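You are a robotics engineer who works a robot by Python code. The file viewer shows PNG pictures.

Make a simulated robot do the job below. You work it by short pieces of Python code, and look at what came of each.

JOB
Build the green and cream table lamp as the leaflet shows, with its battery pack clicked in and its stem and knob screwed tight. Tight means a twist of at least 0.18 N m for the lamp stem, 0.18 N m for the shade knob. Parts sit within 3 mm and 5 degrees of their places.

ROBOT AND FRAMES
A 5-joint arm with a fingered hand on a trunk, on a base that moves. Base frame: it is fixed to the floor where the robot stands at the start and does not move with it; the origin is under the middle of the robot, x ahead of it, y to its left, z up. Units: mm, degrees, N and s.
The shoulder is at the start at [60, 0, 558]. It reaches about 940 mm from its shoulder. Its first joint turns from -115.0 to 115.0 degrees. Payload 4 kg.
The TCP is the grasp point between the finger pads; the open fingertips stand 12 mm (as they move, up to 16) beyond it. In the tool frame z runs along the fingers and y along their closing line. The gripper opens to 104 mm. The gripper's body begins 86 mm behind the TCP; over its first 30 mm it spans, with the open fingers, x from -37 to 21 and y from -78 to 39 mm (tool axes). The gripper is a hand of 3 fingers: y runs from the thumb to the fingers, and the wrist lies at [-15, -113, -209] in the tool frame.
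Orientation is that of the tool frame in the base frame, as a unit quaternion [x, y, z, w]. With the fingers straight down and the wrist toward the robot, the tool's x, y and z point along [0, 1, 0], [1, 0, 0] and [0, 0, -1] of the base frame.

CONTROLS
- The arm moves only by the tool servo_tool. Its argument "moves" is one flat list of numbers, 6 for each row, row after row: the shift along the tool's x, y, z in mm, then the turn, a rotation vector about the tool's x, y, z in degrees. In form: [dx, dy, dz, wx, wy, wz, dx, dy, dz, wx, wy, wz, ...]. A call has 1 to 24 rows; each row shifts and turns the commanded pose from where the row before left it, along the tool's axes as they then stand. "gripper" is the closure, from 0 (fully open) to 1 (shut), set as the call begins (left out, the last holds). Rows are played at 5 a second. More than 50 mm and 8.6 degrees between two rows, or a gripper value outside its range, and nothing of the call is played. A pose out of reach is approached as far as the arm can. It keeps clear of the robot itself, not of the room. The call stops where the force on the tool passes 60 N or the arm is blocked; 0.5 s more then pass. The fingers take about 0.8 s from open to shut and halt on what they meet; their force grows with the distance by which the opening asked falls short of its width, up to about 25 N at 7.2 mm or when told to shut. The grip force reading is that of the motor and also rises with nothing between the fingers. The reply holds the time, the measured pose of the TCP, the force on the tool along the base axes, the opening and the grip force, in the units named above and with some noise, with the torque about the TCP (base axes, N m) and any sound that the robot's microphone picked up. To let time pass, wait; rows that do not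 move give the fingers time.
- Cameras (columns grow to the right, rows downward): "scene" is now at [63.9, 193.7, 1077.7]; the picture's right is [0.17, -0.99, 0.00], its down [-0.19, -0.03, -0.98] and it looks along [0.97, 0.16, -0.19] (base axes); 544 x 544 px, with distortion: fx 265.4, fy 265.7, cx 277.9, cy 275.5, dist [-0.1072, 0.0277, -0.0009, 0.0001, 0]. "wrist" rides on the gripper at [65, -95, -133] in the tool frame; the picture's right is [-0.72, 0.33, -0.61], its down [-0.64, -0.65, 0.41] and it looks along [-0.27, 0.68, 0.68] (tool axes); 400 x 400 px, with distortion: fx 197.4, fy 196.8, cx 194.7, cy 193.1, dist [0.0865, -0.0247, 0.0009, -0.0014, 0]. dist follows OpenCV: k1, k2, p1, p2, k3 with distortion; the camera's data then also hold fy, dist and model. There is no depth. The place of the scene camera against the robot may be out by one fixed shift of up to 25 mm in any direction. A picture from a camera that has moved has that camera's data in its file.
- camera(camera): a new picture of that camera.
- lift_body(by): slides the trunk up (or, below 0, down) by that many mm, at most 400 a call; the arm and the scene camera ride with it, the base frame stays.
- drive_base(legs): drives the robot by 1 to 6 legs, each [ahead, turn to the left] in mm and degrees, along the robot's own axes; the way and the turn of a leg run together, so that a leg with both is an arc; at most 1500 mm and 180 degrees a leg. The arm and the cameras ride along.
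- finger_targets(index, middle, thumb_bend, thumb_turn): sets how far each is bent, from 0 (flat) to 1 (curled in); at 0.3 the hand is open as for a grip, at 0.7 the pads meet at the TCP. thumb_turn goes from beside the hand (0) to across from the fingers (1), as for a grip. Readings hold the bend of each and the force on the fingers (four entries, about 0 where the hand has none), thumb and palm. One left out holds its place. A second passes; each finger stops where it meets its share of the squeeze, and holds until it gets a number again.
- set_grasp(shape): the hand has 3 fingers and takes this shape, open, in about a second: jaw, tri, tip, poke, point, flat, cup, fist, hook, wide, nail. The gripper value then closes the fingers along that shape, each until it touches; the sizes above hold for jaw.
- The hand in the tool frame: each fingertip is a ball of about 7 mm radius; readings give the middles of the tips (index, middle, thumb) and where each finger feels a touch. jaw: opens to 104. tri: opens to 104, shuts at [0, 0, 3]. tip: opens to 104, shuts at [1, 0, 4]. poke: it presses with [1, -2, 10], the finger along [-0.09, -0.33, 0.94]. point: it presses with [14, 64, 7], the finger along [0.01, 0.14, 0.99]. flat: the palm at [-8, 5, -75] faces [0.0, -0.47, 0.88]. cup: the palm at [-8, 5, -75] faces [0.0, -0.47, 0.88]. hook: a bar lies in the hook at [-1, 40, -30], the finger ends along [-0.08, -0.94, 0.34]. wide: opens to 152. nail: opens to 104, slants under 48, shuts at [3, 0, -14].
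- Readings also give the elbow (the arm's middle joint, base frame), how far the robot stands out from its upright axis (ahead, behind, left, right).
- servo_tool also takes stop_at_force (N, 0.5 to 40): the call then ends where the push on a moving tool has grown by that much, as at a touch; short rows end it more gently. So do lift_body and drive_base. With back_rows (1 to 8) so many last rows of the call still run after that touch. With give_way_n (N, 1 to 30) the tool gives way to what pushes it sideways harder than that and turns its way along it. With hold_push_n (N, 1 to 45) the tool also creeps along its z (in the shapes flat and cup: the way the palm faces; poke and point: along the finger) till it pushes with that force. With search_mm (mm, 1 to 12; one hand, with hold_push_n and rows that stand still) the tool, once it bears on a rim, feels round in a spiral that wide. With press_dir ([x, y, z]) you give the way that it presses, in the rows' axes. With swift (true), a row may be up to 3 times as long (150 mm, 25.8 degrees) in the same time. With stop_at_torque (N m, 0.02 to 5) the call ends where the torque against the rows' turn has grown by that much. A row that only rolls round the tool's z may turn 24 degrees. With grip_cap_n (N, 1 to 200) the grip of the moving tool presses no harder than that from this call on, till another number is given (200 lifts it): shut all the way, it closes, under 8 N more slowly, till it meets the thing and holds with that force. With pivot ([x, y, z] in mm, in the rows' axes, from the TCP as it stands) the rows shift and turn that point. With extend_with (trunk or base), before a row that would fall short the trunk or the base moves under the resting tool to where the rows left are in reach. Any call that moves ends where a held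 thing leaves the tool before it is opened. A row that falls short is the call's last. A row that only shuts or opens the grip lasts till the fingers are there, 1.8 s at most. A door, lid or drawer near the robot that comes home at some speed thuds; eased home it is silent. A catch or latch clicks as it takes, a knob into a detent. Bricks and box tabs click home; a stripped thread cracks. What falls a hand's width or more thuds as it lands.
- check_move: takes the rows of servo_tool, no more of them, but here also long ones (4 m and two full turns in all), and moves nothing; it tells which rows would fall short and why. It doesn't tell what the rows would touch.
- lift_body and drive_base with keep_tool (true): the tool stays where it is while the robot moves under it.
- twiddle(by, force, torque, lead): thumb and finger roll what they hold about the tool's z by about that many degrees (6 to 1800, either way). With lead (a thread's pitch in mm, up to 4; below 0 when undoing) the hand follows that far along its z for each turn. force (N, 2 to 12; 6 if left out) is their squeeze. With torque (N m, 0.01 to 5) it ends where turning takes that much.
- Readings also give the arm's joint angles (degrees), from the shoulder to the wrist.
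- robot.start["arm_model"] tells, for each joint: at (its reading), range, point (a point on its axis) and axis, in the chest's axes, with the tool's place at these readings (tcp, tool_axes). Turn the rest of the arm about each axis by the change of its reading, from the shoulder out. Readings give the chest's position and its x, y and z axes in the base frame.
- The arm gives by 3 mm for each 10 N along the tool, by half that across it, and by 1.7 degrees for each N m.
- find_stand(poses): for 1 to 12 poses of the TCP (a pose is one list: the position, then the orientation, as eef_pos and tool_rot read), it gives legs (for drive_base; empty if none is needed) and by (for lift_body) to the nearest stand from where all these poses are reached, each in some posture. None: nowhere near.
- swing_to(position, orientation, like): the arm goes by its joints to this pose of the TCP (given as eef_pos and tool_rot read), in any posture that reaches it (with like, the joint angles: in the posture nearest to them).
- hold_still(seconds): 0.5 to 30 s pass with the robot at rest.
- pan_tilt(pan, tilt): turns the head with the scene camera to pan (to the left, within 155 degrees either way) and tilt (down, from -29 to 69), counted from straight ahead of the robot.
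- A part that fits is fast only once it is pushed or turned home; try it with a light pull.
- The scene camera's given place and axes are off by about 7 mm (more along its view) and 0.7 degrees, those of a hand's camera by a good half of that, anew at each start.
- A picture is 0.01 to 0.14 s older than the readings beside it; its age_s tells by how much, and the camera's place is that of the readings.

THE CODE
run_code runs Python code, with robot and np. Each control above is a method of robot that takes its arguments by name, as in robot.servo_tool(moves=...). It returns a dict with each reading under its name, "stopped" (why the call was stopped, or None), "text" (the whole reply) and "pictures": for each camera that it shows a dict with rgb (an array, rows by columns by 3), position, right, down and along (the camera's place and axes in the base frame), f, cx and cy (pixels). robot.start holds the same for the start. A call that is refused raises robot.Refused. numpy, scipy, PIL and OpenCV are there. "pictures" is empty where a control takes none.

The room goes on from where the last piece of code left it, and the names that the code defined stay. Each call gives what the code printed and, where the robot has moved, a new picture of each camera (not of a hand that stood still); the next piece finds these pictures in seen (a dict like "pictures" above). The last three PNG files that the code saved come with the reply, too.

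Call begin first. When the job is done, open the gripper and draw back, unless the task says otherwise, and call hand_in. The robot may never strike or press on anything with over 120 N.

Request:
begin()

```text
The code runs in /workdir/runs/start0.
time: 0.0
eef_pos: [133.1, 281.0, 1211.7]
tool_rot: [0.16, 0.862, 0.479, 0.03]
wrist_force: [-0.1, -0.3, 0.3]
torque: [0.01, 0.0, 0.01]
width: 103.6
grip_force: 0.0
shape: jaw
bend: [0.3, 0.3, 0.3, 0.97]
finger forces: [0.0, 0.0, 0.0, 0.1, 0.0, 0.1]
fingertips: [[6.4, 58.6, 3.0], [-10.8, 58.5, 3.8], [0.1, -59.2, 1.6]]
joint angles: [-71.8, -17.8, 0.0, 43.6, 0.0, 60.0, 5.9]
elbow: [41.3, -66.9, 893.2]
trunk travel left (down, up): [-71.0, 919.0]
robot x, y, heading: [-0.4, -1.7, 0.3]
stands out: [286.0, 286.0, 326.0, 326.0]
chest position: [0.3, -0.5, 558.4]
chest axes: [[1.0, 0.0, 0.0], [0.0, 1.0, -0.0001], [0.0, 0.0001, 1.0]]
head pan, tilt: [9.5, 11.0]
at 0 s; pictures: scene, wrist
```

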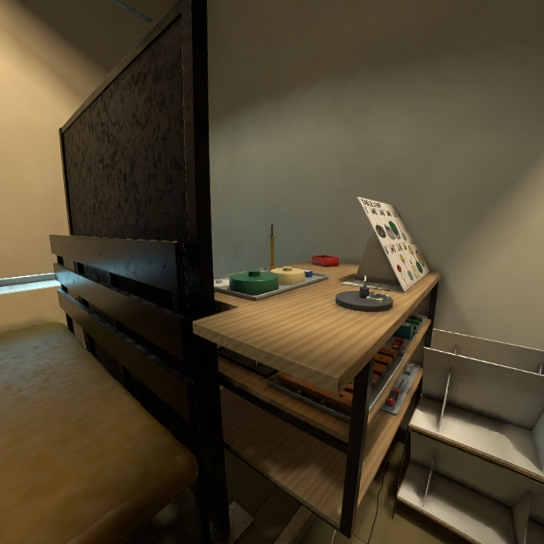

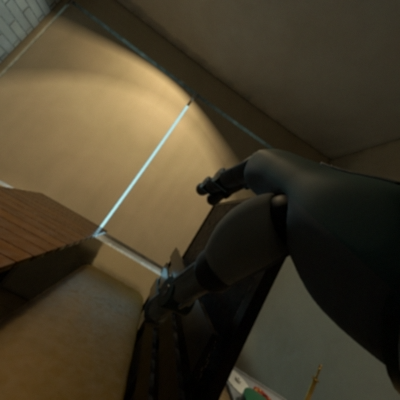

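```python
import json, numpy as np
from PIL import Image
s=robot.start
for k,v in s.items():
    if k=='pictures':
        for c,p in v.items():
            print(c,{a:(b if a!='rgb' else b.shape) for a,b in p.items()})
    elif k!='text': print(k,v)
im=Image.fromarray(s['pictures']['scene']['rgb'])
im.crop((190,170,460,370)).resize((1080,800),Image.LANCZOS).save('a.png')
print([m for m in dir(robot) if not m.startswith('_')])
```

```text
stopped None
time 0.0
eef_pos [133.1, 281.0, 1211.7]
tool_rot [0.16, 0.862, 0.479, 0.03]
wrist_force [-0.1, -0.3, 0.3]
torque [0.01, 0.0, 0.01]
width 103.6
grip_force 0.0
shape jaw
bend [0.3, 0.3, 0.3, 0.97]
finger forces [0.0, 0.0, 0.0, 0.1, 0.0, 0.1]
fingertips [[6.4, 58.6, 3.0], [-10.8, 58.5, 3.8], [0.1, -59.2, 1.6]]
joint angles [-71.8, -17.8, 0.0, 43.6, 0.0, 60.0, 5.9]
elbow [41.3, -66.9, 893.2]
trunk travel left (down, up) [-71.0, 919.0]
robot x, y, heading [-0.4, -1.7, 0.3]
stands out [286.0, 286.0, 326.0, 326.0]
chest position [0.3, -0.5, 558.4]
chest axes [[1.0, 0.0, 0.0], [0.0, 1.0, -0.0001], [0.0, 0.0001, 1.0]]
head pan, tilt [9.5, 11.0]
scene {'position': array([  63.9,  193.7, 1077.7]), 'right': array([ 1.653e-01, -9.862e-01,  1.000e-04]), 'down': array([-0.1886, -0.0317, -0.9816]), 'along': array([ 0.9681,  0.1622, -0.1912]), 'f': 265.4, 'cx': 277.9, 'cy': 275.5, 'fy': 265.7, 'dist': array([-1.072e-01,  2.770e-02, -9.000e-04,  1.000e-04,  0.000e+00]), 'model': 'radial', 'age_s': 0.029, 'rgb': (544, 544, 3)}
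wrist {'position': array([  21.1,  147.6, 1211.2]), 'right': array([ 0.6376, -0.5586,  0.5306]), 'down': array([ 0.5276, -0.1854, -0.829 ]), 'along': array([0.5614, 0.8084, 0.1764]), 'f': 197.4, 'cx': 194.7, 'cy': 193.1, 'fy': 196.8, 'dist': array([ 0.0865, -0.0247,  0.0009, -0.0014,  0.    ]), 'model': 'radial', 'age_s': 0.017, 'rgb': (400, 400, 3)}
arm_model {'at': [-71.79, -17.76, 0.0, 43.64, 0.0, 60.05, 5.9], 'range': [[-112.0, 112.0], [-18.0, 155.0], [0.0, 0.0], [2.0, 147.0], [0.0, 0.0], [-115.0, 115.0], [-172.0, 172.0]], 'point': [[60.0, 0.0, -99.9], [60.0, 0.0, 0.1], [50.3, -29.6, 97.0], [38.8, -64.6, 334.7], [43.8, -49.5, 453.1], [76.6, 50.4, 670.0], [98.5, 116.8, 675.0]], 'axis': [[0.0, 0.0001, -1.0], [-0.9499, 0.3125, 0.0], [0.0, 0.0, 0.0], [-0.9499, 0.3125, 0.0], [0.0, 0.0, 0.0], [-0.9499, 0.3125, 0.0], [0.3117, 0.9475, 0.0712]], 'slides': [False, False, False, False, False, False, False], 'tcp': [133.0, 281.6, 653.3], 'tool_axes': [[-0.9472, 0.3039, 0.1025], [0.2479, 0.4909, 0.8352], [0.2035, 0.8165, -0.5403]]}
['Refused', 'start']
at 0 s; pictures: a.png
```

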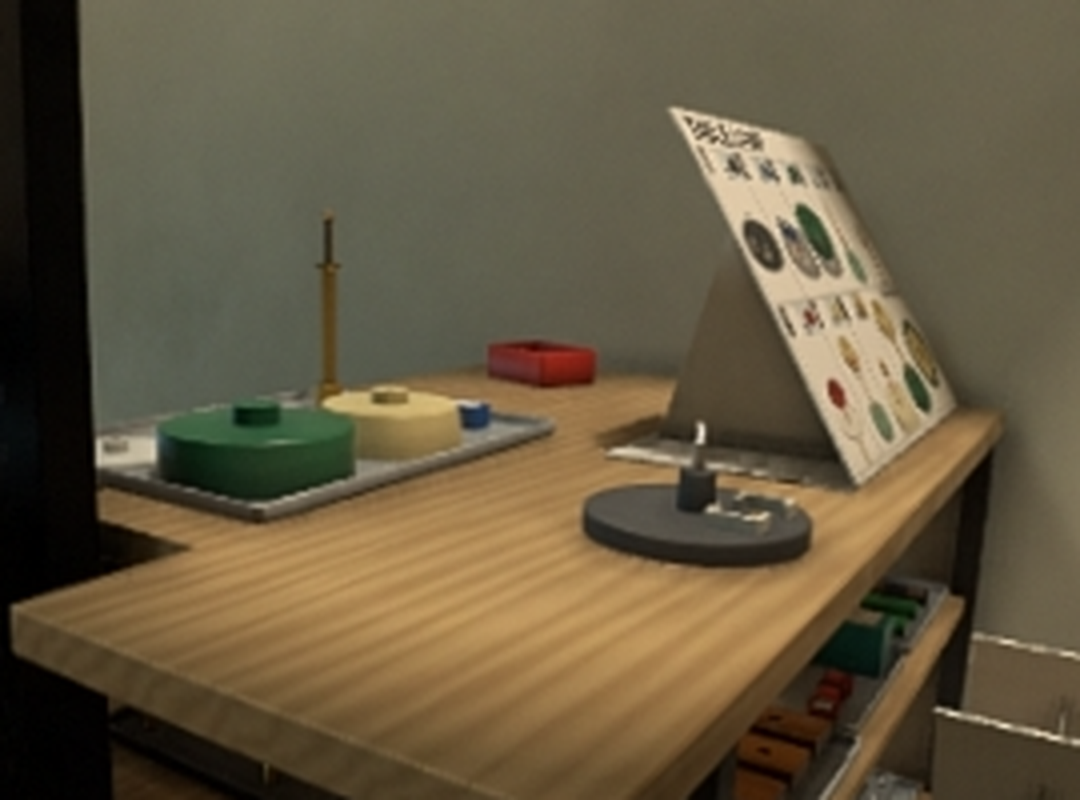

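```python
import cv2
from scipy.spatial.transform import Rotation as R
def cam(c='scene'):
    r=robot.camera(camera=c); return r['pictures'][c]
def ray(p,u,v):
    K=np.array([[p['f'],0,p['cx']],[0,p.get('fy',p['f']),p['cy']],[0,0,1.]])
    x=cv2.undistortPointsIter(np.array([[[u,v]]],float),K,np.array(p['dist'],float),None,None,(cv2.TERM_CRITERIA_COUNT|cv2.TERM_CRITERIA_EPS,50,1e-9))[0,0]
    d=x[0]*np.array(p['right'])+x[1]*np.array(p['down'])+np.array(p['along'])
    return np.array(p['position'],float),d/np.linalg.norm(d)
def onz(p,u,v,z):
    o,d=ray(p,u,v); return o+d*(z-o[2])/d[2]
def proj(p,P):
    P=np.atleast_2d(np.array(P,float))-np.array(p['position'])
    M=np.array([p['right'],p['down'],p['along']])
    Q=P@M.T
    K=np.array([[p['f'],0,p['cx']],[0,p.get('fy',p['f']),p['cy']],[0,0,1.]])
    uv,_=cv2.projectPoints(Q,np.zeros(3),np.zeros(3),K,np.array(p['dist'],float))
    return uv[:,0,:]
def tri(obs):
    A=np.zeros((3,3));b=np.zeros(3);rs=[]
    for p,u,v in obs:
        o,d=ray(p,u,v);M=np.eye(3)-np.outer(d,d);A+=M;b+=M@o;rs.append((o,M))
    X=np.linalg.solve(A,b)
    return X,[round(float(np.linalg.norm(M@(X-o))),1) for o,M in rs]
def crop(p,box,name,scale=4,grid=None,gamma=1.0):
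    from PIL import ImageDraw
    a=p['rgb'] if isinstance(p,dict) else p
    if gamma!=1: a=(255*(a/255.)**gamma).astype(np.uint8)
    im=Image.fromarray(a).crop(box); im=im.resize((int(im.width*scale),int(im.height*scale)),Image.BICUBIC)
    if grid:
        d=ImageDraw.Draw(im)
        for x in range((box[0]//grid+1)*grid,box[2],grid):
            X=(x-box[0]+.5)*scale; d.line([(X,0),(X,10)],fill=(0,255,255)); d.text((X+2,10),str(x),fill=(0,255,255))
            for y in range((box[1]//grid+1)*grid,box[3],grid):
                Y=(y-box[1]+.5)*scale; d.ellipse([X-1,Y-1,X+1,Y+1],fill=(0,255,255))
        for y in range((box[1]//grid+1)*grid,box[3],grid):
            Y=(y-box[1]+.5)*scale; d.line([(0,Y),(10,Y)],fill=(0,255,255)); d.text((12,Y-5),str(y),fill=(0,255,255))
    im.save(name)
P0=s['pictures']['scene']
ims=[];pans={}
for pan,tilt in [(-50,30),(-110,30),(60,30),(130,30),(0,55),(-60,60)]:
    robot.pan_tilt(pan=pan,tilt=tilt); p=cam(); pans[(pan,tilt)]=p; ims.append((255*(p['rgb']/255.)**0.7).astype(np.uint8)); print(p['position'])
Image.fromarray(np.vstack([np.hstack(ims[:3]),np.hstack(ims[3:])])).save('a.png')
r=robot.pan_tilt(pan=0,tilt=20);print(r['text'])
```

```text
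[  16.7   81.7 1036.7]
[ -16.7   61.9 1036.7]
[-5.0000e-01  2.7620e+02  1.0367e+03]
[ -16.9  284.1 1036.7]
[ 31.1 173.1 990.1]
[ -8.2 107.9 982.4]
time: 11.5
eef_pos: [133.1, 280.9, 1211.7]
tool_rot: [0.16, 0.862, 0.479, 0.03]
wrist_force: [0.8, 0.8, -0.1]
torque: [0.02, 0.01, 0.01]
width: 103.6
grip_force: 0.1
shape: jaw
bend: [0.3, 0.3, 0.3, 0.97]
finger forces: [0.0, 0.1, 0.1, 0.0, 0.0, 0.1]
fingertips: [[6.4, 58.6, 3.0], [-10.8, 58.5, 3.8], [0.1, -59.2, 1.6]]
joint angles: [-71.8, -17.8, 0.0, 43.6, 0.0, 60.0, 5.9]
elbow: [41.3, -66.9, 893.2]
trunk travel left (down, up): [-71.0, 919.0]
robot x, y, heading: [-0.4, -1.7, 0.3]
stands out: [286.0, 286.0, 326.0, 326.0]
chest position: [0.3, -0.5, 558.3]
chest axes: [[1.0, 0.0, 0.0], [0.0, 1.0, -0.0001], [0.0, 0.0001, 1.0]]
head pan, tilt: [-0.1, 20.0]
at 12 s; pictures: scene, wrist, a.png
```

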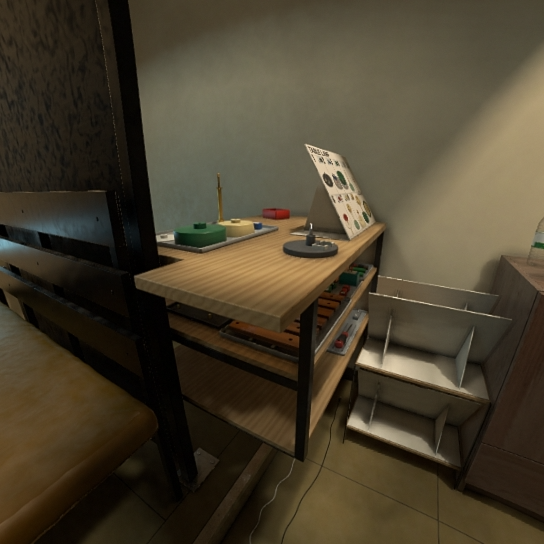

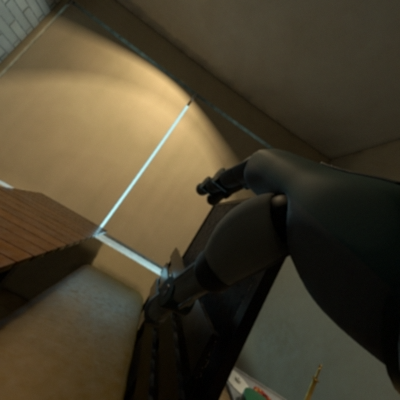

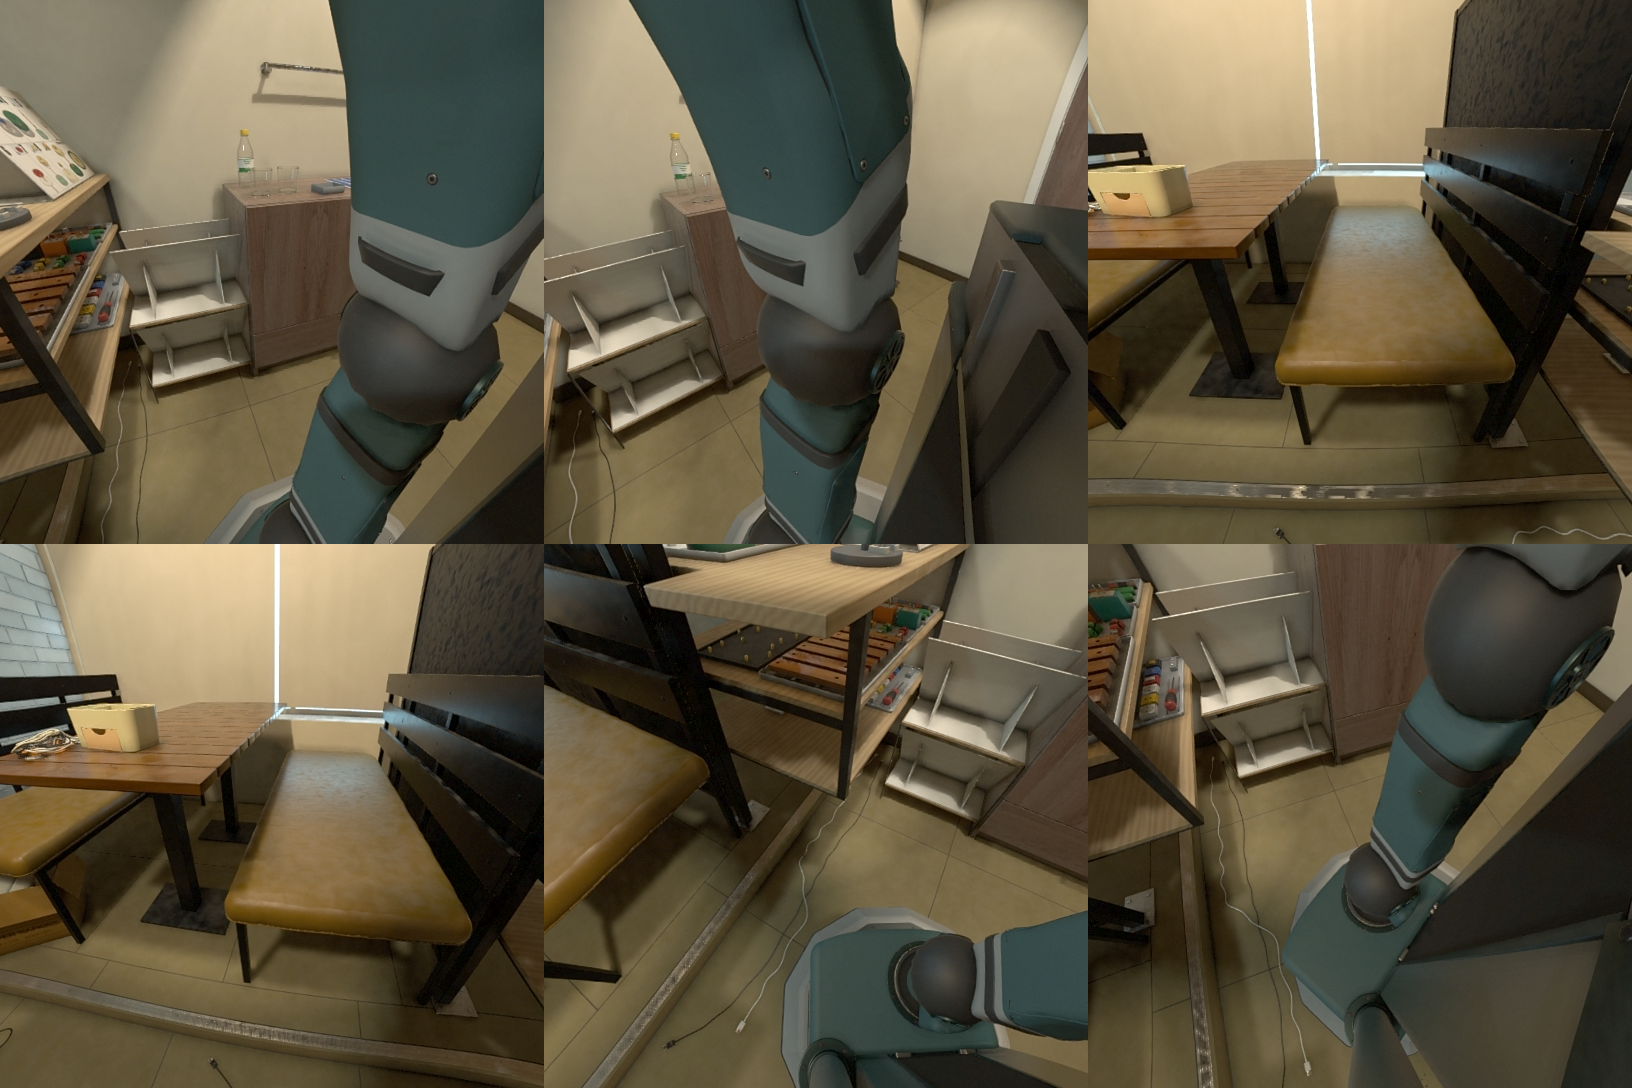

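```python
for k,p in pans.items(): print(k,np.round(p['along'],2))
P1=cam()
r=robot.lift_body(by=400);print(r['text'])
r=robot.pan_tilt(pan=0,tilt=35)
P2=cam()
print({a:b for a,b in P2.items() if a!='rgb'})
crop(P2,(122,120,422,420),'a.png',3.5,grid=20,gamma=0.8)
crop(P1,(122,120,422,420),'b.png',3.5,grid=20,gamma=0.8)
```

```text
(-50, 30) [ 0.56 -0.66 -0.5 ]
(-110, 30) [ 0.32 -0.81 -0.5 ]
(60, 30) [ 0.43  0.75 -0.5 ]
(130, 30) [ 0.31  0.81 -0.5 ]
(0, 55) [ 0.57  0.   -0.82]
(-60, 60) [ 0.31 -0.39 -0.87]
time: 17.0
eef_pos: [132.3, 281.6, 1611.5]
tool_rot: [0.16, 0.862, 0.479, 0.03]
wrist_force: [-0.8, 1.0, 0.1]
torque: [-0.03, 0.01, 0.03]
width: 103.6
grip_force: 0.0
shape: jaw
bend: [0.3, 0.3, 0.3, 0.97]
finger forces: [0.1, 0.0, 0.0, 0.1, 0.0, 0.1]
fingertips: [[6.4, 58.6, 3.0], [-10.8, 58.5, 3.8], [0.1, -59.2, 1.6]]
joint angles: [-71.8, -17.3, 0.0, 42.7, 0.0, 60.5, 5.9]
elbow: [41.0, -61.1, 1289.8]
trunk travel left (down, up): [-471.0, 519.0]
robot x, y, heading: [-0.4, -1.7, 0.3]
stands out: [286.0, 286.0, 326.0, 326.0]
chest position: [-1.3, 0.3, 956.5]
chest axes: [[1.0, 0.0, 0.0], [0.0, 1.0, -0.0003], [0.0, 0.0003, 1.0]]
head pan, tilt: [-0.1, 20.0]
{'position': array([  55.3,  172.8, 1425.1]), 'right': array([-1.7e-03, -1.0e+00,  1.0e-04]), 'down': array([-0.5716,  0.0009, -0.8205]), 'along': array([ 0.8205, -0.0014, -0.5716]), 'f': 265.4, 'cx': 277.9, 'cy': 275.5, 'fy': 265.7, 'dist': array([-1.072e-01,  2.770e-02, -9.000e-04,  1.000e-04,  0.000e+00]), 'model': 'radial', 'age_s': 0.04}
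at 18 s; pictures: scene, wrist, a.png, b.png
```

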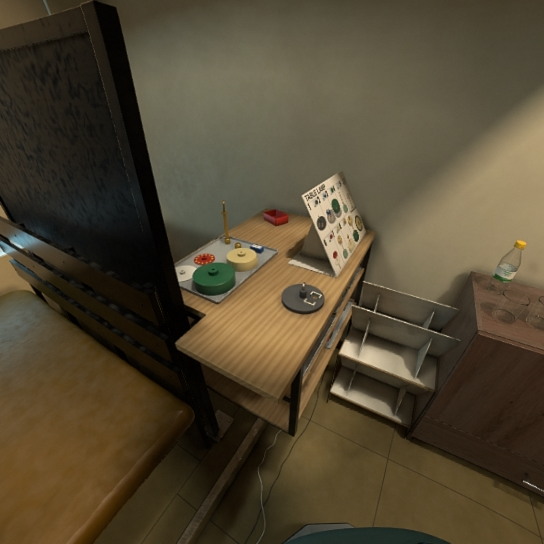

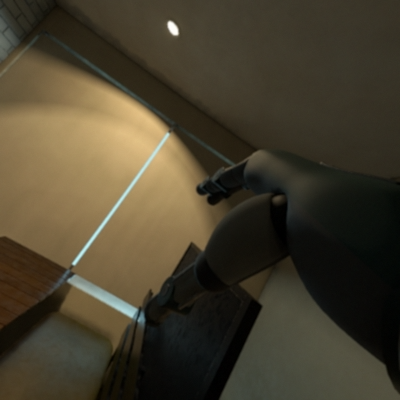

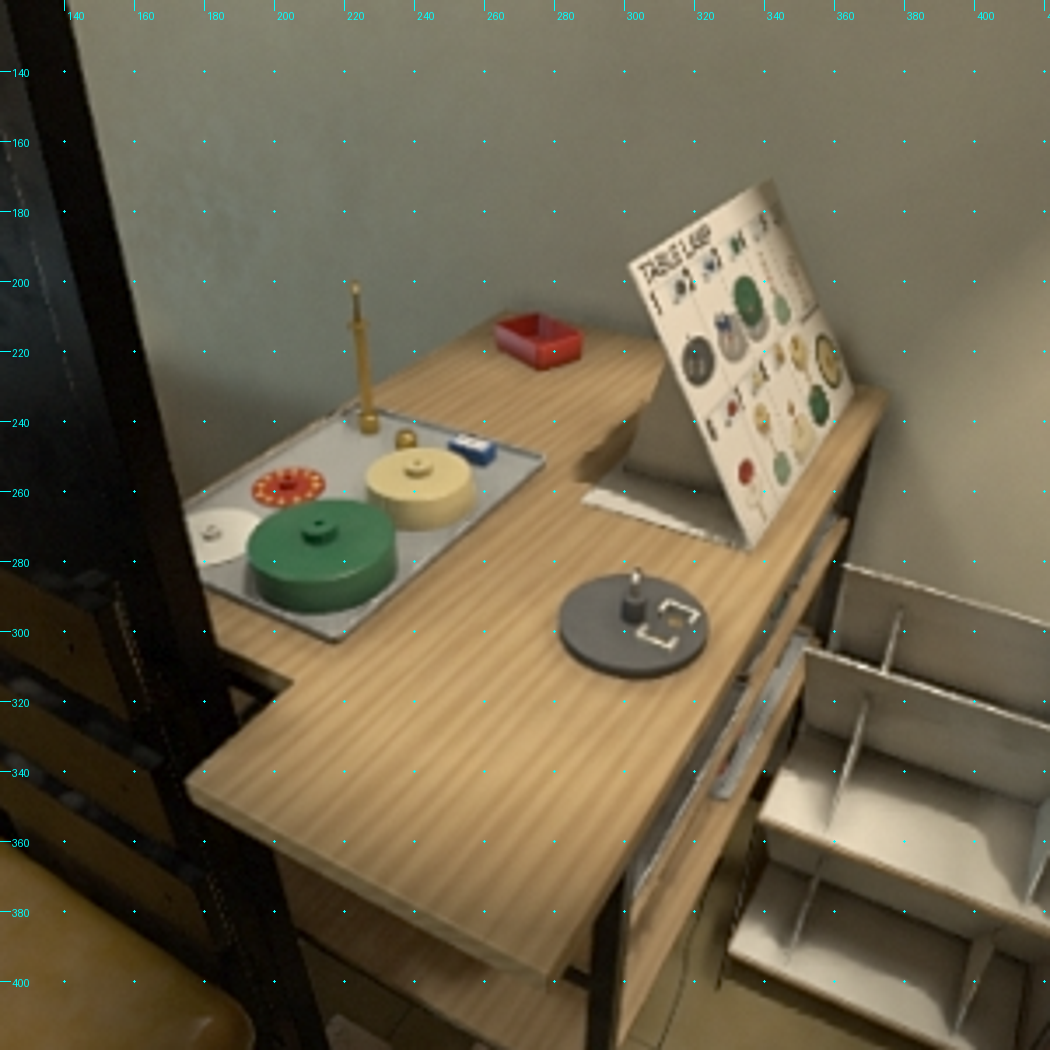

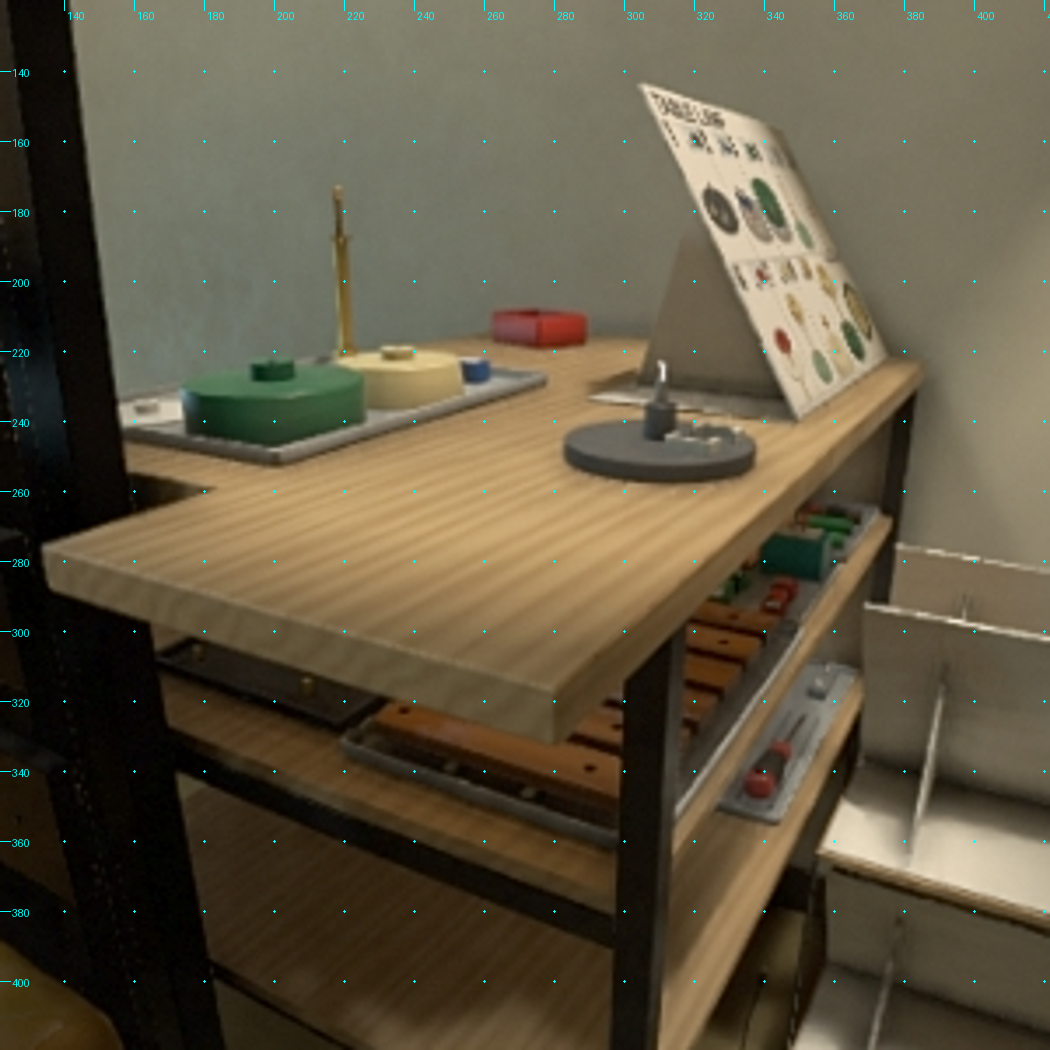

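```python
def c(x,y,box=(122,120),sc=3.5): return (box[0]+x/sc-0.5, box[1]+y/sc-0.5)
pairs={'tblL':((187,783),(43,549)),'tblNear':((548,975),(555,692)),'tblR':((888,397),(921,365)),'notch':((293,681),(217,488)),'trayN':((335,638),(277,458)),'trayR':((545,458),(546,375)),
'stemtop':((355,283),(338,186)),'basepin':((637,570),(662,362)),'leafTL':((628,264),(638,84)),'leafBL':((752,549),(799,418)),'leafBR':((857,392),(886,360)),'leafTR':((772,180),(779,124)),'greenhub':((319,524),(272,364)),'creamhub':((418,464),(397,349)),'redbox':((541,345),(540,322))}
for k,(a,b) in pairs.items():
    X,e=tri([(P2,*c(*a)),(P1,*c(*b))]);print(k,np.round(X),e)
for k,uv in {'tableleg':(294,435),'partfoot':(212,445),'kerb0':(262,420),'kerb1':(190,540),'rackL':(327,402),'rackR':(408,438),'cabfoot':(412,437),'cabfoot2':(543,495)}.items():
    print(k,np.round(onz(P2,*uv,0)))
```

```text
tblL [510. 439. 894.] [1.4, 1.4]
tblNear [359. 171. 895.] [1.3, 1.3]
tblR [1179. -286.  886.] [1.8, 1.8]
notch [621. 382. 894.] [1.8, 1.8]
trayN [667. 355. 902.] [1.2, 1.2]
trayR [976. 173. 905.] [0.8, 0.8]
stemtop [1049.  382. 1085.] [0.6, 0.6]
basepin [683.  96. 963.] [0.6, 0.6]
leafTL [ 882.   98. 1159.] [0.5, 0.5]
leafBL [803. -32. 900.] [1.3, 1.3]
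leafBR [1183. -243.  891.] [2.1, 2.1]
leafTR [1212.  -99. 1159.] [2.1, 2.1]
greenhub [776. 384. 948.] [0.9, 0.9]
creamhub [899. 306. 942.] [0.6, 0.6]
redbox [1255.  180.  925.] [0.1, 0.1]
tableleg [664.  89.  -0.]
partfoot [610. 503.   0.]
kerb0 [744. 257.   0.]
kerb1 [239. 526.   0.]
rackL [ 845. -107.    0.]
rackR [ 630. -501.    0.]
cabfoot [ 634. -524.    0.]
cabfoot2 [  366. -1023.     0.]
at 18 s; pictures: none, as the robot has not moved
```

```python
robot.pan_tilt(pan=-30,tilt=50); P3=cam()
crop(P3,(0,0,544,544),'a.png',2,grid=40,gamma=0.7)
th=np.radians(-29.2)
U=np.array([np.cos(th),np.sin(th),0]);V=np.array([-np.sin(th),np.cos(th),0])
def uv(P): return np.array([P@U,P@V,P[2]])
def xyz(u,v,z): return U*u+V*v+np.array([0,0,z])
for nm,a,b in [('legbot',(294,435),(302,461)),('rack top L',(351.5,304),(368.5,292)),('rack top L2',(363,281),(378,276)),('rack top R',(459,338),(512,320)),('cab top',(475,272),(502,255)),('rackfoot',(327,402),(344,441)),('cabfoot',(412,437),(462,487))]:
    X,e=tri([(P2,*a),(P1,*b)]);print(nm,np.round(uv(X)),e)
```

```text
legbot [361. 333. 437.] [0.1, 0.1]
rack top L [844. 313. 698.] [1.5, 1.5]
rack top L2 [1035.  313.  695.] [1.6, 1.6]
rack top R [ 857. -109.  690.] [2.4, 2.4]
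cab top [1179. -127.  810.] [6.9, 6.9]
rackfoot [752. 309.  66.] [3.1, 3.1]
cabfoot [ 803. -143.   11.] [3.2, 3.2]
at 19 s; pictures: scene, wrist, a.png
```

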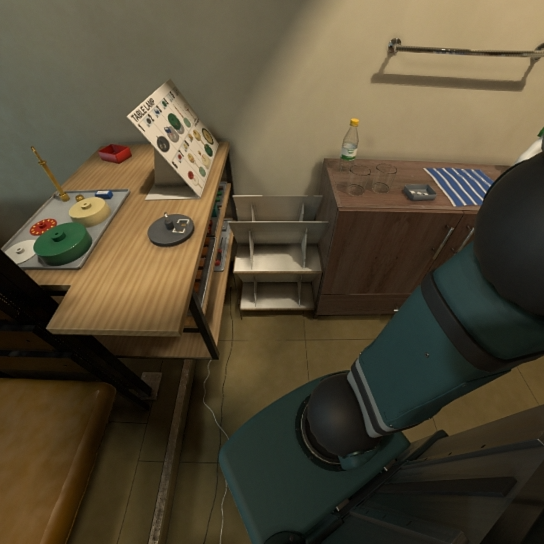

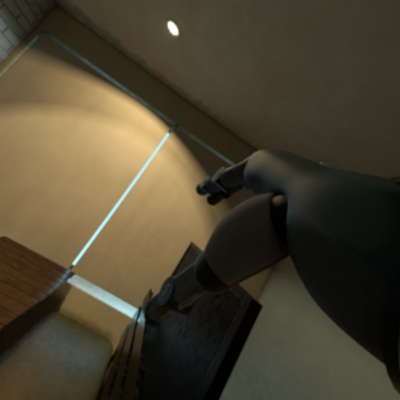

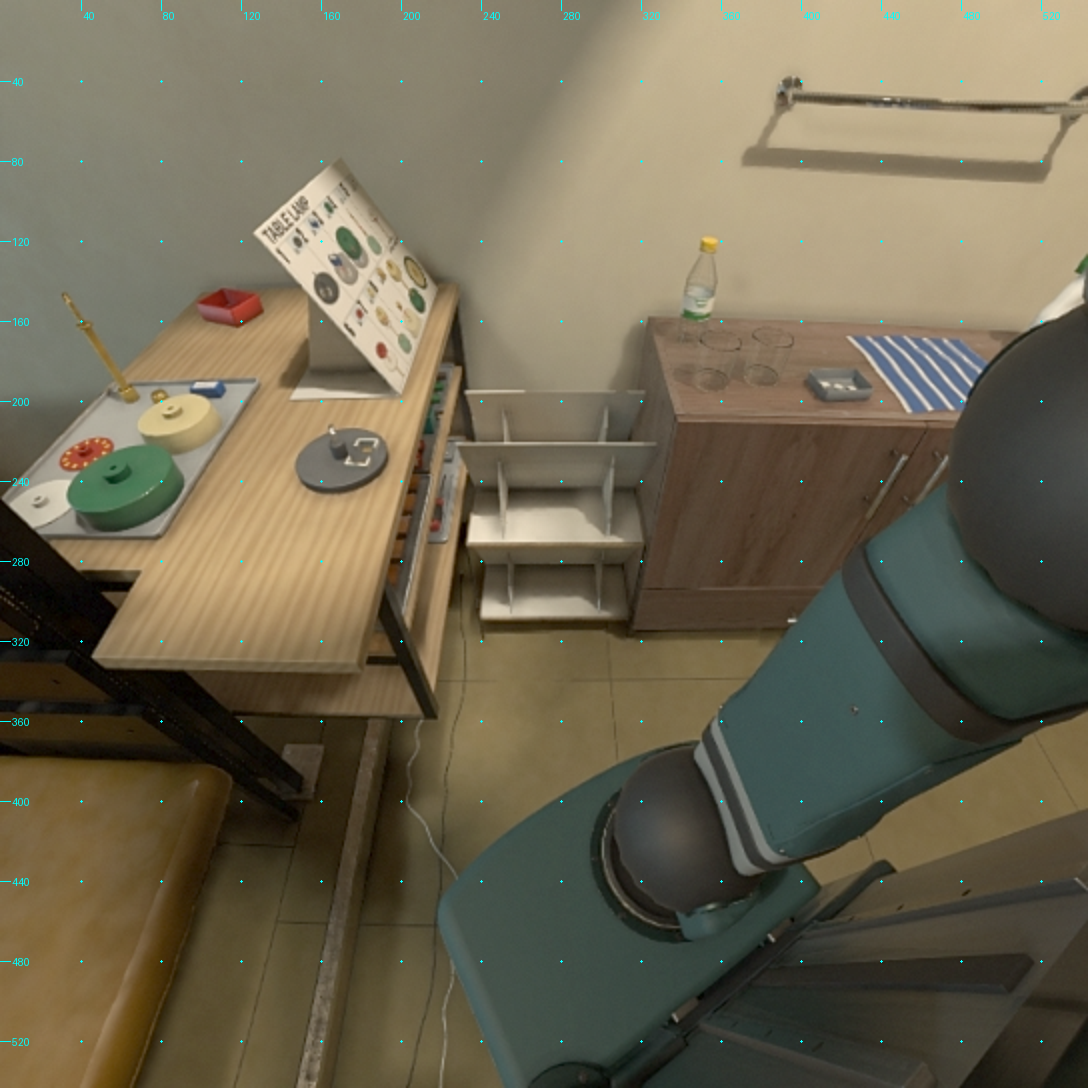

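```python
am=s['arm_model']
def fk_chest(q):
    Rm=np.eye(3);t=np.zeros(3);pts=[]
    for i in range(7):
        ax=np.array(am['axis'][i]);pt=np.array(am['point'][i])
        pts.append(Rm@pt+t)
        if np.linalg.norm(ax)<.5: continue
        Ri=R.from_rotvec(ax/np.linalg.norm(ax)*np.radians(q[i]-am['at'][i])).as_matrix()
        t=Rm@(pt-Ri@pt)+t;Rm=Rm@Ri
    T0=R.from_matrix(np.array(am['tool_axes']).T).as_matrix()
    return Rm@np.array(am['tcp'])+t,Rm@T0,pts
p_,R_,pts=fk_chest([0,0,0,0,0,0,0]);print(np.round(p_,1),np.round(R_,3),np.round(pts,1))
T0=R.from_matrix(np.array(am['tool_axes']).T).as_matrix()
A=T0.T@np.array(am['axis'][6]);A/=np.linalg.norm(A)
W=T0.T@(np.array(am['point'][5])-np.array(am['tcp']))
print('A',A,'W',W, T0.T@(np.array(am['point'][6])-np.array(am['tcp'])))
tgt=xyz(400,-60,0);h=np.degrees(np.arctan2(tgt[1]+1.7,tgt[0]+.4));d=np.hypot(tgt[1]+1.7,tgt[0]+.4)
r=robot.drive_base(legs=[[0,h-0.3],[d,0]]);print(r['stopped'],r['robot x, y, heading'],r['stands out'])
x,y,hh=r['robot x, y, heading'];print(uv(np.array([x,y,0])))
r=robot.pan_tilt(pan=20,tilt=50)
```

```text
[ 95.2  15.  929.5] [[ 0.    -0.799  0.602]
 [ 1.    -0.    -0.   ]
 [ 0.     0.602  0.799]] [[ 6.000e+01  0.000e+00 -9.990e+01]
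 [ 6.000e+01 -0.000e+00  1.000e-01]
 [ 5.990e+01 -0.000e+00  1.019e+02]
 [ 9.740e+01 -1.000e-01  3.395e+02]
 [ 6.000e+01 -1.000e-01  4.530e+02]
 [ 5.990e+01 -1.000e-01  6.940e+02]
 [ 5.990e+01 -1.000e-01  7.641e+02]]
A [7.17676955e-06 6.01867218e-01 7.98596176e-01] W [ -15.12868725 -113.52921581 -209.2738158 ] [ -15.18047359  -71.32861755 -153.30349487]
None [322.7, -245.1, -37.2] [286.0, 286.0, 326.0, 326.0]
[401.26635679 -56.52088913   0.        ]
at 25 s; pictures: scene, wrist
```

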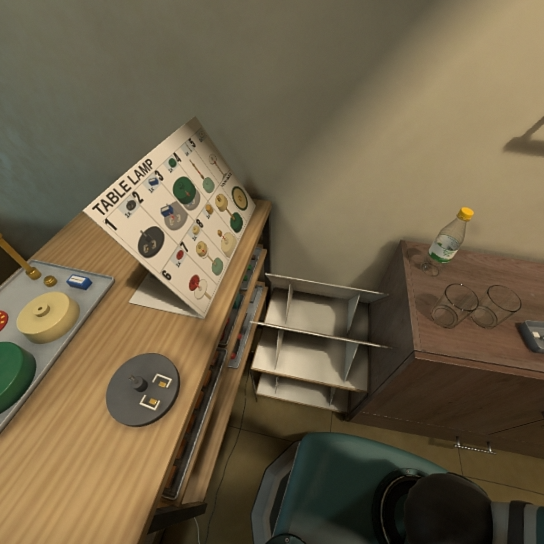

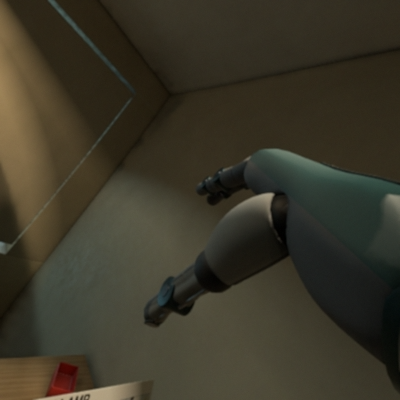

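```python
robot.pan_tilt(pan=35,tilt=40); P4=cam()
crop(P4,(60,100,400,440),'a.png',3,grid=20)
```

```text
at 27 s; pictures: scene, wrist, a.png
```

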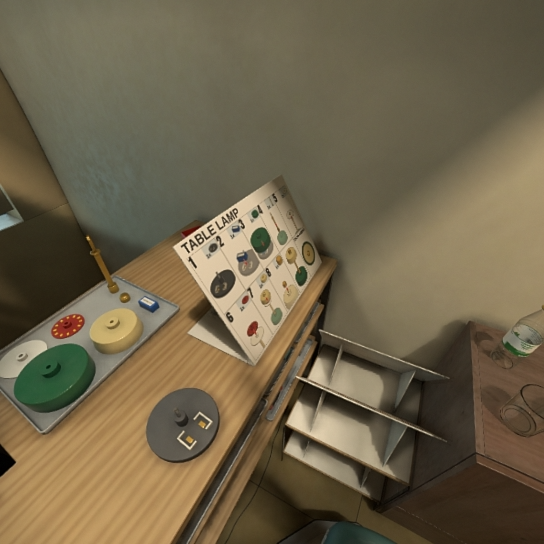

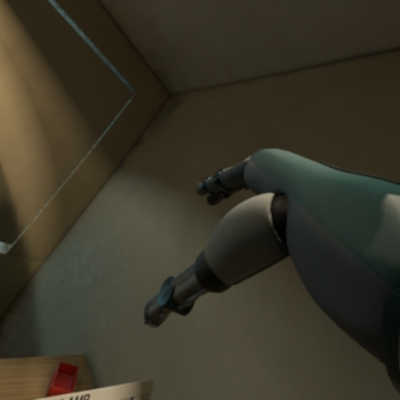

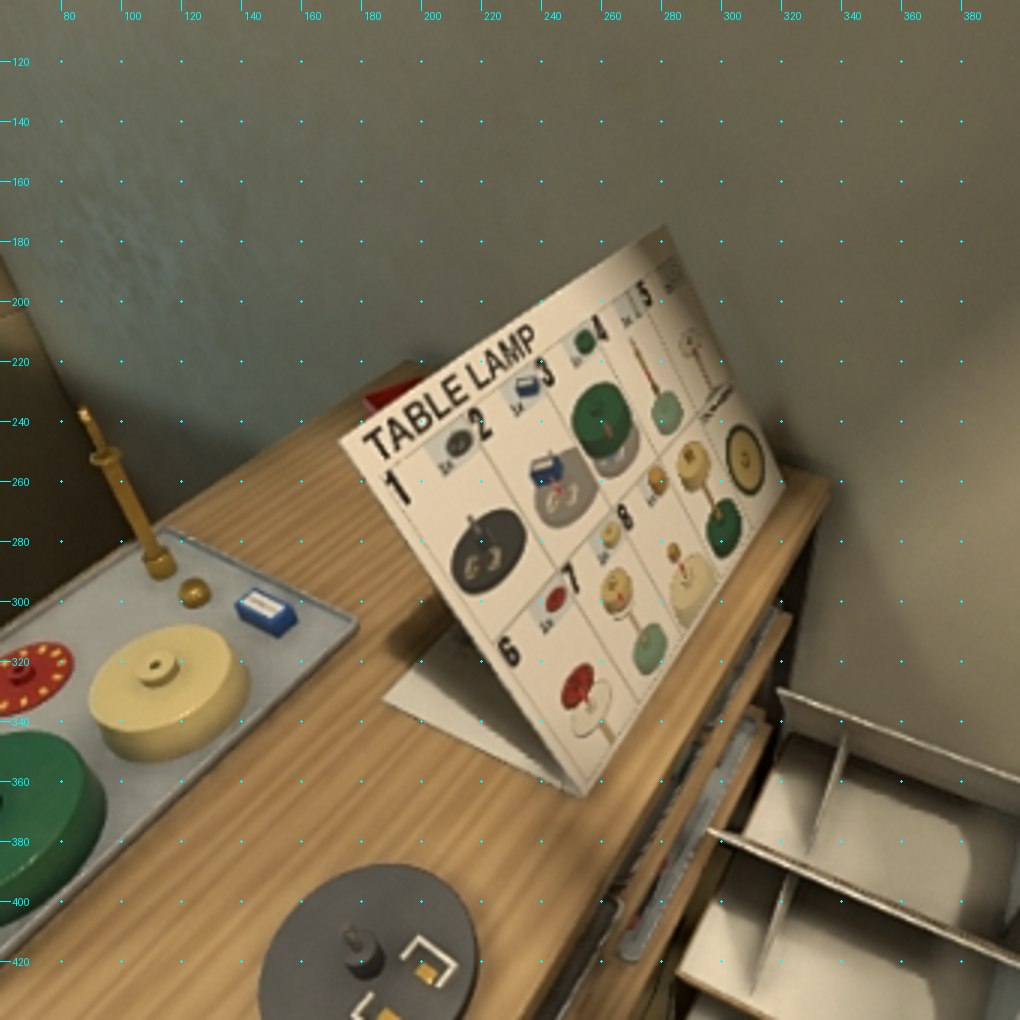

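```python
r=robot.drive_base(legs=[[0,98]]);print(r['stopped'],r['robot x, y, heading'],r['stands out'])
x,y,hh=r['robot x, y, heading'];print(uv(np.array([x,y,0])))
r=robot.pan_tilt(pan=-20,tilt=45)
last=r
from scipy.optimize import least_squares
def chest(r=None):
    r=r or last
    return np.array(r['chest position']),R.from_matrix(np.array(r['chest axes']).T).as_matrix()
def fk(q,r=None):
    c,C=chest(r);p,Rm,pts=fk_chest(q)
    return c+C@p,C@Rm,[c+C@x for x in pts]
def pose(r=None):
    r=r or last
    return np.array(r['eef_pos']),R.from_quat(r['tool_rot']).as_matrix()
print(r['text']); print(fk(r['joint angles'])[0])
print(robot.check_move(moves=[0,0,10,0,0,0]))
```

```text
None [325.7, -243.1, 60.3] [286.0, 286.0, 326.0, 326.0]
[402.9094037 -53.311466    0.       ]
time: 32.7
eef_pos: [145.3, 10.3, 1611.8]
tool_rot: [-0.295, 0.827, 0.428, -0.214]
wrist_force: [-1.1, -0.2, 0.7]
torque: [-0.04, 0.01, 0.01]
width: 103.6
grip_force: 0.0
shape: jaw
bend: [0.3, 0.3, 0.3, 0.97]
finger forces: [0.0, 0.0, 0.0, 0.0, 0.1, 0.0]
fingertips: [[6.4, 58.6, 3.0], [-10.8, 58.5, 3.8], [0.1, -59.2, 1.6]]
joint angles: [-71.9, -17.3, 0.0, 42.7, 0.0, 60.5, 5.9]
elbow: [398.1, -241.5, 1290.6]
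trunk travel left (down, up): [-470.0, 520.0]
robot x, y, heading: [325.7, -243.1, 60.3]
stands out: [286.0, 286.0, 326.0, 326.0]
chest position: [324.4, -245.5, 956.7]
chest axes: [[0.4973, 0.8676, 0.0], [-0.8676, 0.4973, -0.0001], [-0.0001, 0.0, 1.0]]
head pan, tilt: [-20.0, 44.9]
[ 145.85448964    9.45608306 1611.63864956]
{'stopped': None, 'text': 'every row is in reach\nfingertips at the last pose, as now bent (base frame): [[115.0, 40.0, 1653.0], [127.0, 52.0, 1652.0], [156.0, -10.0, 1556.0]]', 'every row is in reach': '', 'fingertips at the last pose, as now bent (base frame)': [[115.0, 40.0, 1653.0], [127.0, 52.0, 1652.0], [156.0, -10.0, 1556.0]], 'pictures': {}}
at 33 s; pictures: scene, wrist
```

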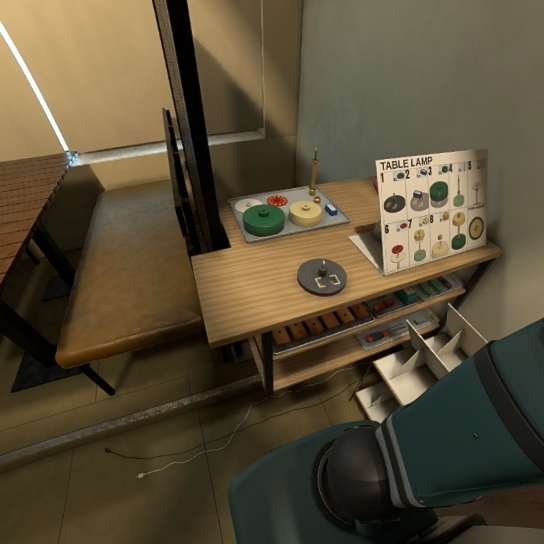

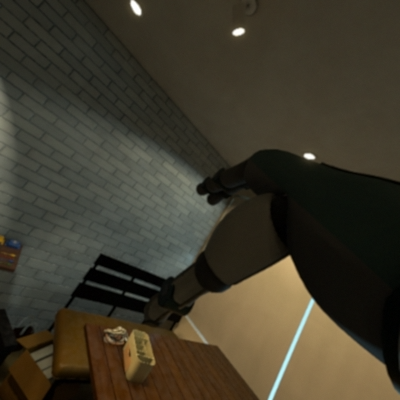

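```python
pw=s['pictures']['wrist'];p0,R0=pose(s)
CP=R0.T@(pw['position']-p0);CR=R0.T@np.array([pw['right'],pw['down'],pw['along']]).T
print(CP,CR)
def full(x): return [x[0],x[1],0,x[2],0,x[3],x[4]]
LO=np.array([-112,-18,2,-115,-172.]);HI=np.array([112,155,147,115,172.])
def wcam(q,r=None):
    p,Rm,_=fk(q,r);M=Rm@CR
    return dict(position=p+Rm@CP,right=M[:,0],down=M[:,1],along=M[:,2],f=pw['f'],fy=pw['fy'],cx=pw['cx'],cy=pw['cy'],dist=pw['dist'])
def ik(P,pitch=143.0,roll=0.,pt=(0,0,0),r=None):
    pt=np.array(pt,float)
    def f(x):
        p,Rm,_=fk([x[0],x[1],0,x[2],0,pitch-x[1]-x[2],roll],r);return p+Rm@pt-P
    c,C=chest(r);d=C.T@(np.array(P)-c)
    o=least_squares(f,[np.clip(-np.degrees(np.arctan2(d[1],d[0]-60)),-110,110),40,80],bounds=(LO[:3],HI[:3]))
    x=o.x;q=[x[0],x[1],0,x[2],0,pitch-x[1]-x[2],roll]
    return np.array(q),np.linalg.norm(o.fun)
def viewpose(campos,look,px=(130,130),x0=None):
    def f(x):
        c=wcam(full(x));_,d=ray(c,*px);t=look-c['position'];t/=np.linalg.norm(t)
        return np.r_[c['position']-campos,300*(d-t)]
    o=least_squares(f,x0 if x0 is not None else [40,30,80,20,0],bounds=(LO,HI))
    return np.array(full(o.x)),np.round(o.fun)
LC=[xyz(718,364,895),xyz(1150,364,895),xyz(1150,513,1159),xyz(718,513,1159)]
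for px in [(120,140),(150,100),(100,200)]:
  for x0 in ([50,30,80,20,0],[50,30,80,20,60],[50,30,80,20,-60]):
    q,e=viewpose(xyz(880,170,1170),xyz(935,440,1025),px,x0)
    p,Rm,pts=fk(q);print(px,np.round(q),e,np.round(uv(p)),np.round(uv(pts[5])),np.round(proj(wcam(q),LC)).tolist())
```

```text
[  65.33488291  -93.40736668 -131.70507555] [[-0.72014163 -0.64041408 -0.26720954]
 [ 0.32804383 -0.65347922  0.68200722]
 [-0.61146329  0.403498    0.68063404]]
(120, 140) [ 56.   9.   0.  86.   0.  24. -83.] [-26. 100.  14.  17. -65.  -9.] [ 960.  328. 1163.] [ 776.  248. 1293.] [[5606.0, 9228.0], [68.0, 191.0], [219.0, 212.0], [309.0, -5.0]]
(120, 140) [ 56.   9.   0.  86.   0.  24. -83.] [-26. 100.  14.  17. -65.  -9.] [ 960.  328. 1163.] [ 776.  248. 1293.] [[5608.0, 9229.0], [68.0, 191.0], [219.0, 212.0], [309.0, -4.0]]
(120, 140) [ 56.   9.   0.  86.   0.  24. -83.] [-26. 100.  14.  17. -65.  -9.] [ 960.  328. 1163.] [ 776.  248. 1293.] [[5600.0, 9219.0], [68.0, 191.0], [219.0, 212.0], [310.0, -5.0]]
(150, 100) [ 60.  11.   0.  83.   0.  27. -83.] [-19.  68.  15.  16. -45. -13.] [ 986.  293. 1157.] [ 802.  228. 1295.] [[7005.0, 14071.0], [94.0, 172.0], [240.0, 192.0], [-688.0, 1710.0]]
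(150, 100) [ 60.  11.   0.  83.   0.  27. -83.] [-19.  68.  15.  16. -45. -13.] [ 986.  293. 1157.] [ 802.  228. 1295.] [[7006.0, 14076.0], [94.0, 172.0], [240.0, 192.0], [-688.0, 1709.0]]
(150, 100) [ 60.  11.   0.  83.   0.  27. -83.] [-19.  68.  15.  16. -45. -13.] [ 986.  293. 1157.] [ 802.  228. 1295.] [[7005.0, 14073.0], [94.0, 172.0], [240.0, 192.0], [-688.0, 1710.0]]
(100, 200) [ 56.  -2.   0. 118.   0.  19. 128.] [-27. 100.  14.  17. -65.  -9.] [ 851.  326. 1036.] [ 702.  204. 1177.] [[303.0, 305.0], [114.0, 133.0], [-145.0, 194.0], [668.0, -1669.0]]
(100, 200) [ 56.  -2.   0. 118.   0.  19. 128.] [-27. 100.  14.  17. -65.  -9.] [ 851.  326. 1036.] [ 702.  204. 1177.] [[303.0, 305.0], [114.0, 133.0], [-145.0, 194.0], [668.0, -1670.0]]
(100, 200) [  47.    0.    0.  109.    0.   23. -172.] [-37. 109.   7.  19. -69.  -2.] [ 847.  381. 1078.] [ 689.  264. 1213.] [[317.0, 109.0], [51.0, 142.0], [-17.0, 339.0], [369.0, 432.0]]
at 33 s; pictures: none, as the robot has not moved
```

```python
def do(fn,**kw):
    global last
    r=getattr(robot,fn)(**kw)
    if 'eef_pos' in r: last=r
    return r
def brief(r=None):
    r=r or last
    print('t',r['time'],'stop',r['stopped'],'uvz',np.round(uv(np.array(r['eef_pos'])),1),'q',r['joint angles'],'F',r['wrist_force'],'T',r['torque'],'w',r['width'],'g',r['grip_force'],'chestz',r['chest position'][2], {k:r[k] for k in r if 'sound' in k or 'heard' in k})
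def rows_from(poses):
    out=[]
    for (p0,R0),(p1,R1) in zip(poses[:-1],poses[1:]):
        out.append(np.r_[R0.T@(p1-p0),np.degrees(R.from_matrix(R0.T@R1).as_rotvec())])
    return np.array(out)
def play(rows,**kw):
    rows=np.array(rows,float).reshape(-1,6)
    for i in range(0,len(rows),24):
        r=do('servo_tool',moves=[float(x) for x in rows[i:i+24].ravel()],**kw)
        if r['stopped']: print('STOPPED',r['stopped']);break
    return r
def goq(q1,step=40,ang=7,**kw):
    q0=np.array(last['joint angles']);q1=np.array(q1,float)
    n=1
    while True:
        ps=[fk(q0+(q1-q0)*i/n)[:2] for i in range(n+1)]
        rows=rows_from(ps)
        if np.linalg.norm(rows[:,:3],axis=1).max()<=step and np.linalg.norm(rows[:,3:],axis=1).max()<=ang: break
        n+=1
    return play(rows,**kw)
r=goq([55,-10,0,50,0,60,-30]);brief();print(r['text'])
r=goq([60,11,0,83,0,27,-83]);brief()
L1=r['pictures']['wrist']
def rect(p,name=None,sc=2.5):
    us=np.arange(690,1180,1/sc);ts=np.arange(-20,330,1/sc)
    uu,tt=np.meshgrid(us,ts)
    P=uu[...,None]*U+(513-0.491*tt)[...,None]*V+(1159-0.871*tt)[...,None]*np.array([0,0,1.])
    m=proj(p,P.reshape(-1,3)).reshape(*uu.shape,2).astype(np.float32)
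    im=cv2.remap(p['rgb'],m[...,0],m[...,1],cv2.INTER_CUBIC)
    if name: Image.fromarray(im).save(name)
    return im
rect(L1,'a.png');
```

```text
t 37.8 stop None uvz [ 736.   230.5 1514.8] q [54.6, -9.8, 0.0, 49.8, 0.0, 60.0, -30.0] F [0.1, 0.1, -0.9] T [-0.02, -0.02, 0.01] w 103.6 g 0.0 chestz 956.7 {}
time: 37.8
eef_pos: [754.9, -157.9, 1514.8]
tool_rot: [0.504, 0.756, 0.114, 0.402]
wrist_force: [0.1, 0.1, -0.9]
torque: [-0.02, -0.02, 0.01]
width: 103.6
grip_force: 0.0
shape: jaw
bend: [0.3, 0.3, 0.3, 0.97]
finger forces: [0.0, 0.0, 0.1, 0.1, 0.1, 0.0]
fingertips: [[6.4, 58.6, 3.0], [-10.8, 58.5, 3.8], [0.1, -59.2, 1.6]]
joint angles: [54.6, -9.8, 0.0, 49.8, 0.0, 60.0, -30.0]
elbow: [332.0, -195.5, 1295.0]
joints allow a turn about the tool's z of: [0.0, 0.0]
trunk travel left (down, up): [-470.0, 520.0]
robot x, y, heading: [325.7, -243.1, 60.3]
stands out: [349.0, 286.0, 326.0, 374.0]
chest position: [324.4, -245.5, 956.7]
chest axes: [[0.4973, 0.8676, 0.0], [-0.8676, 0.4973, 0.0], [0.0, 0.0, 1.0]]
head pan, tilt: [-20.0, 44.9]
t 40.7 stop None uvz [ 986.1  290.4 1157.3] q [60.3, 10.8, 0.0, 83.3, 0.0, 26.9, -82.8] F [-0.5, -1.0, 0.4] T [0.02, 0.01, 0.04] w 103.6 g 0.0 chestz 956.7 {}
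Traceback (most recent call last):
  File "code10", line 32, in <module>
    L1=r['pictures']['wrist']
       ~~~~~~~~~~~~~^^^^^^^^^
KeyError: 'wrist'
at 41 s; pictures: scene, wrist
```

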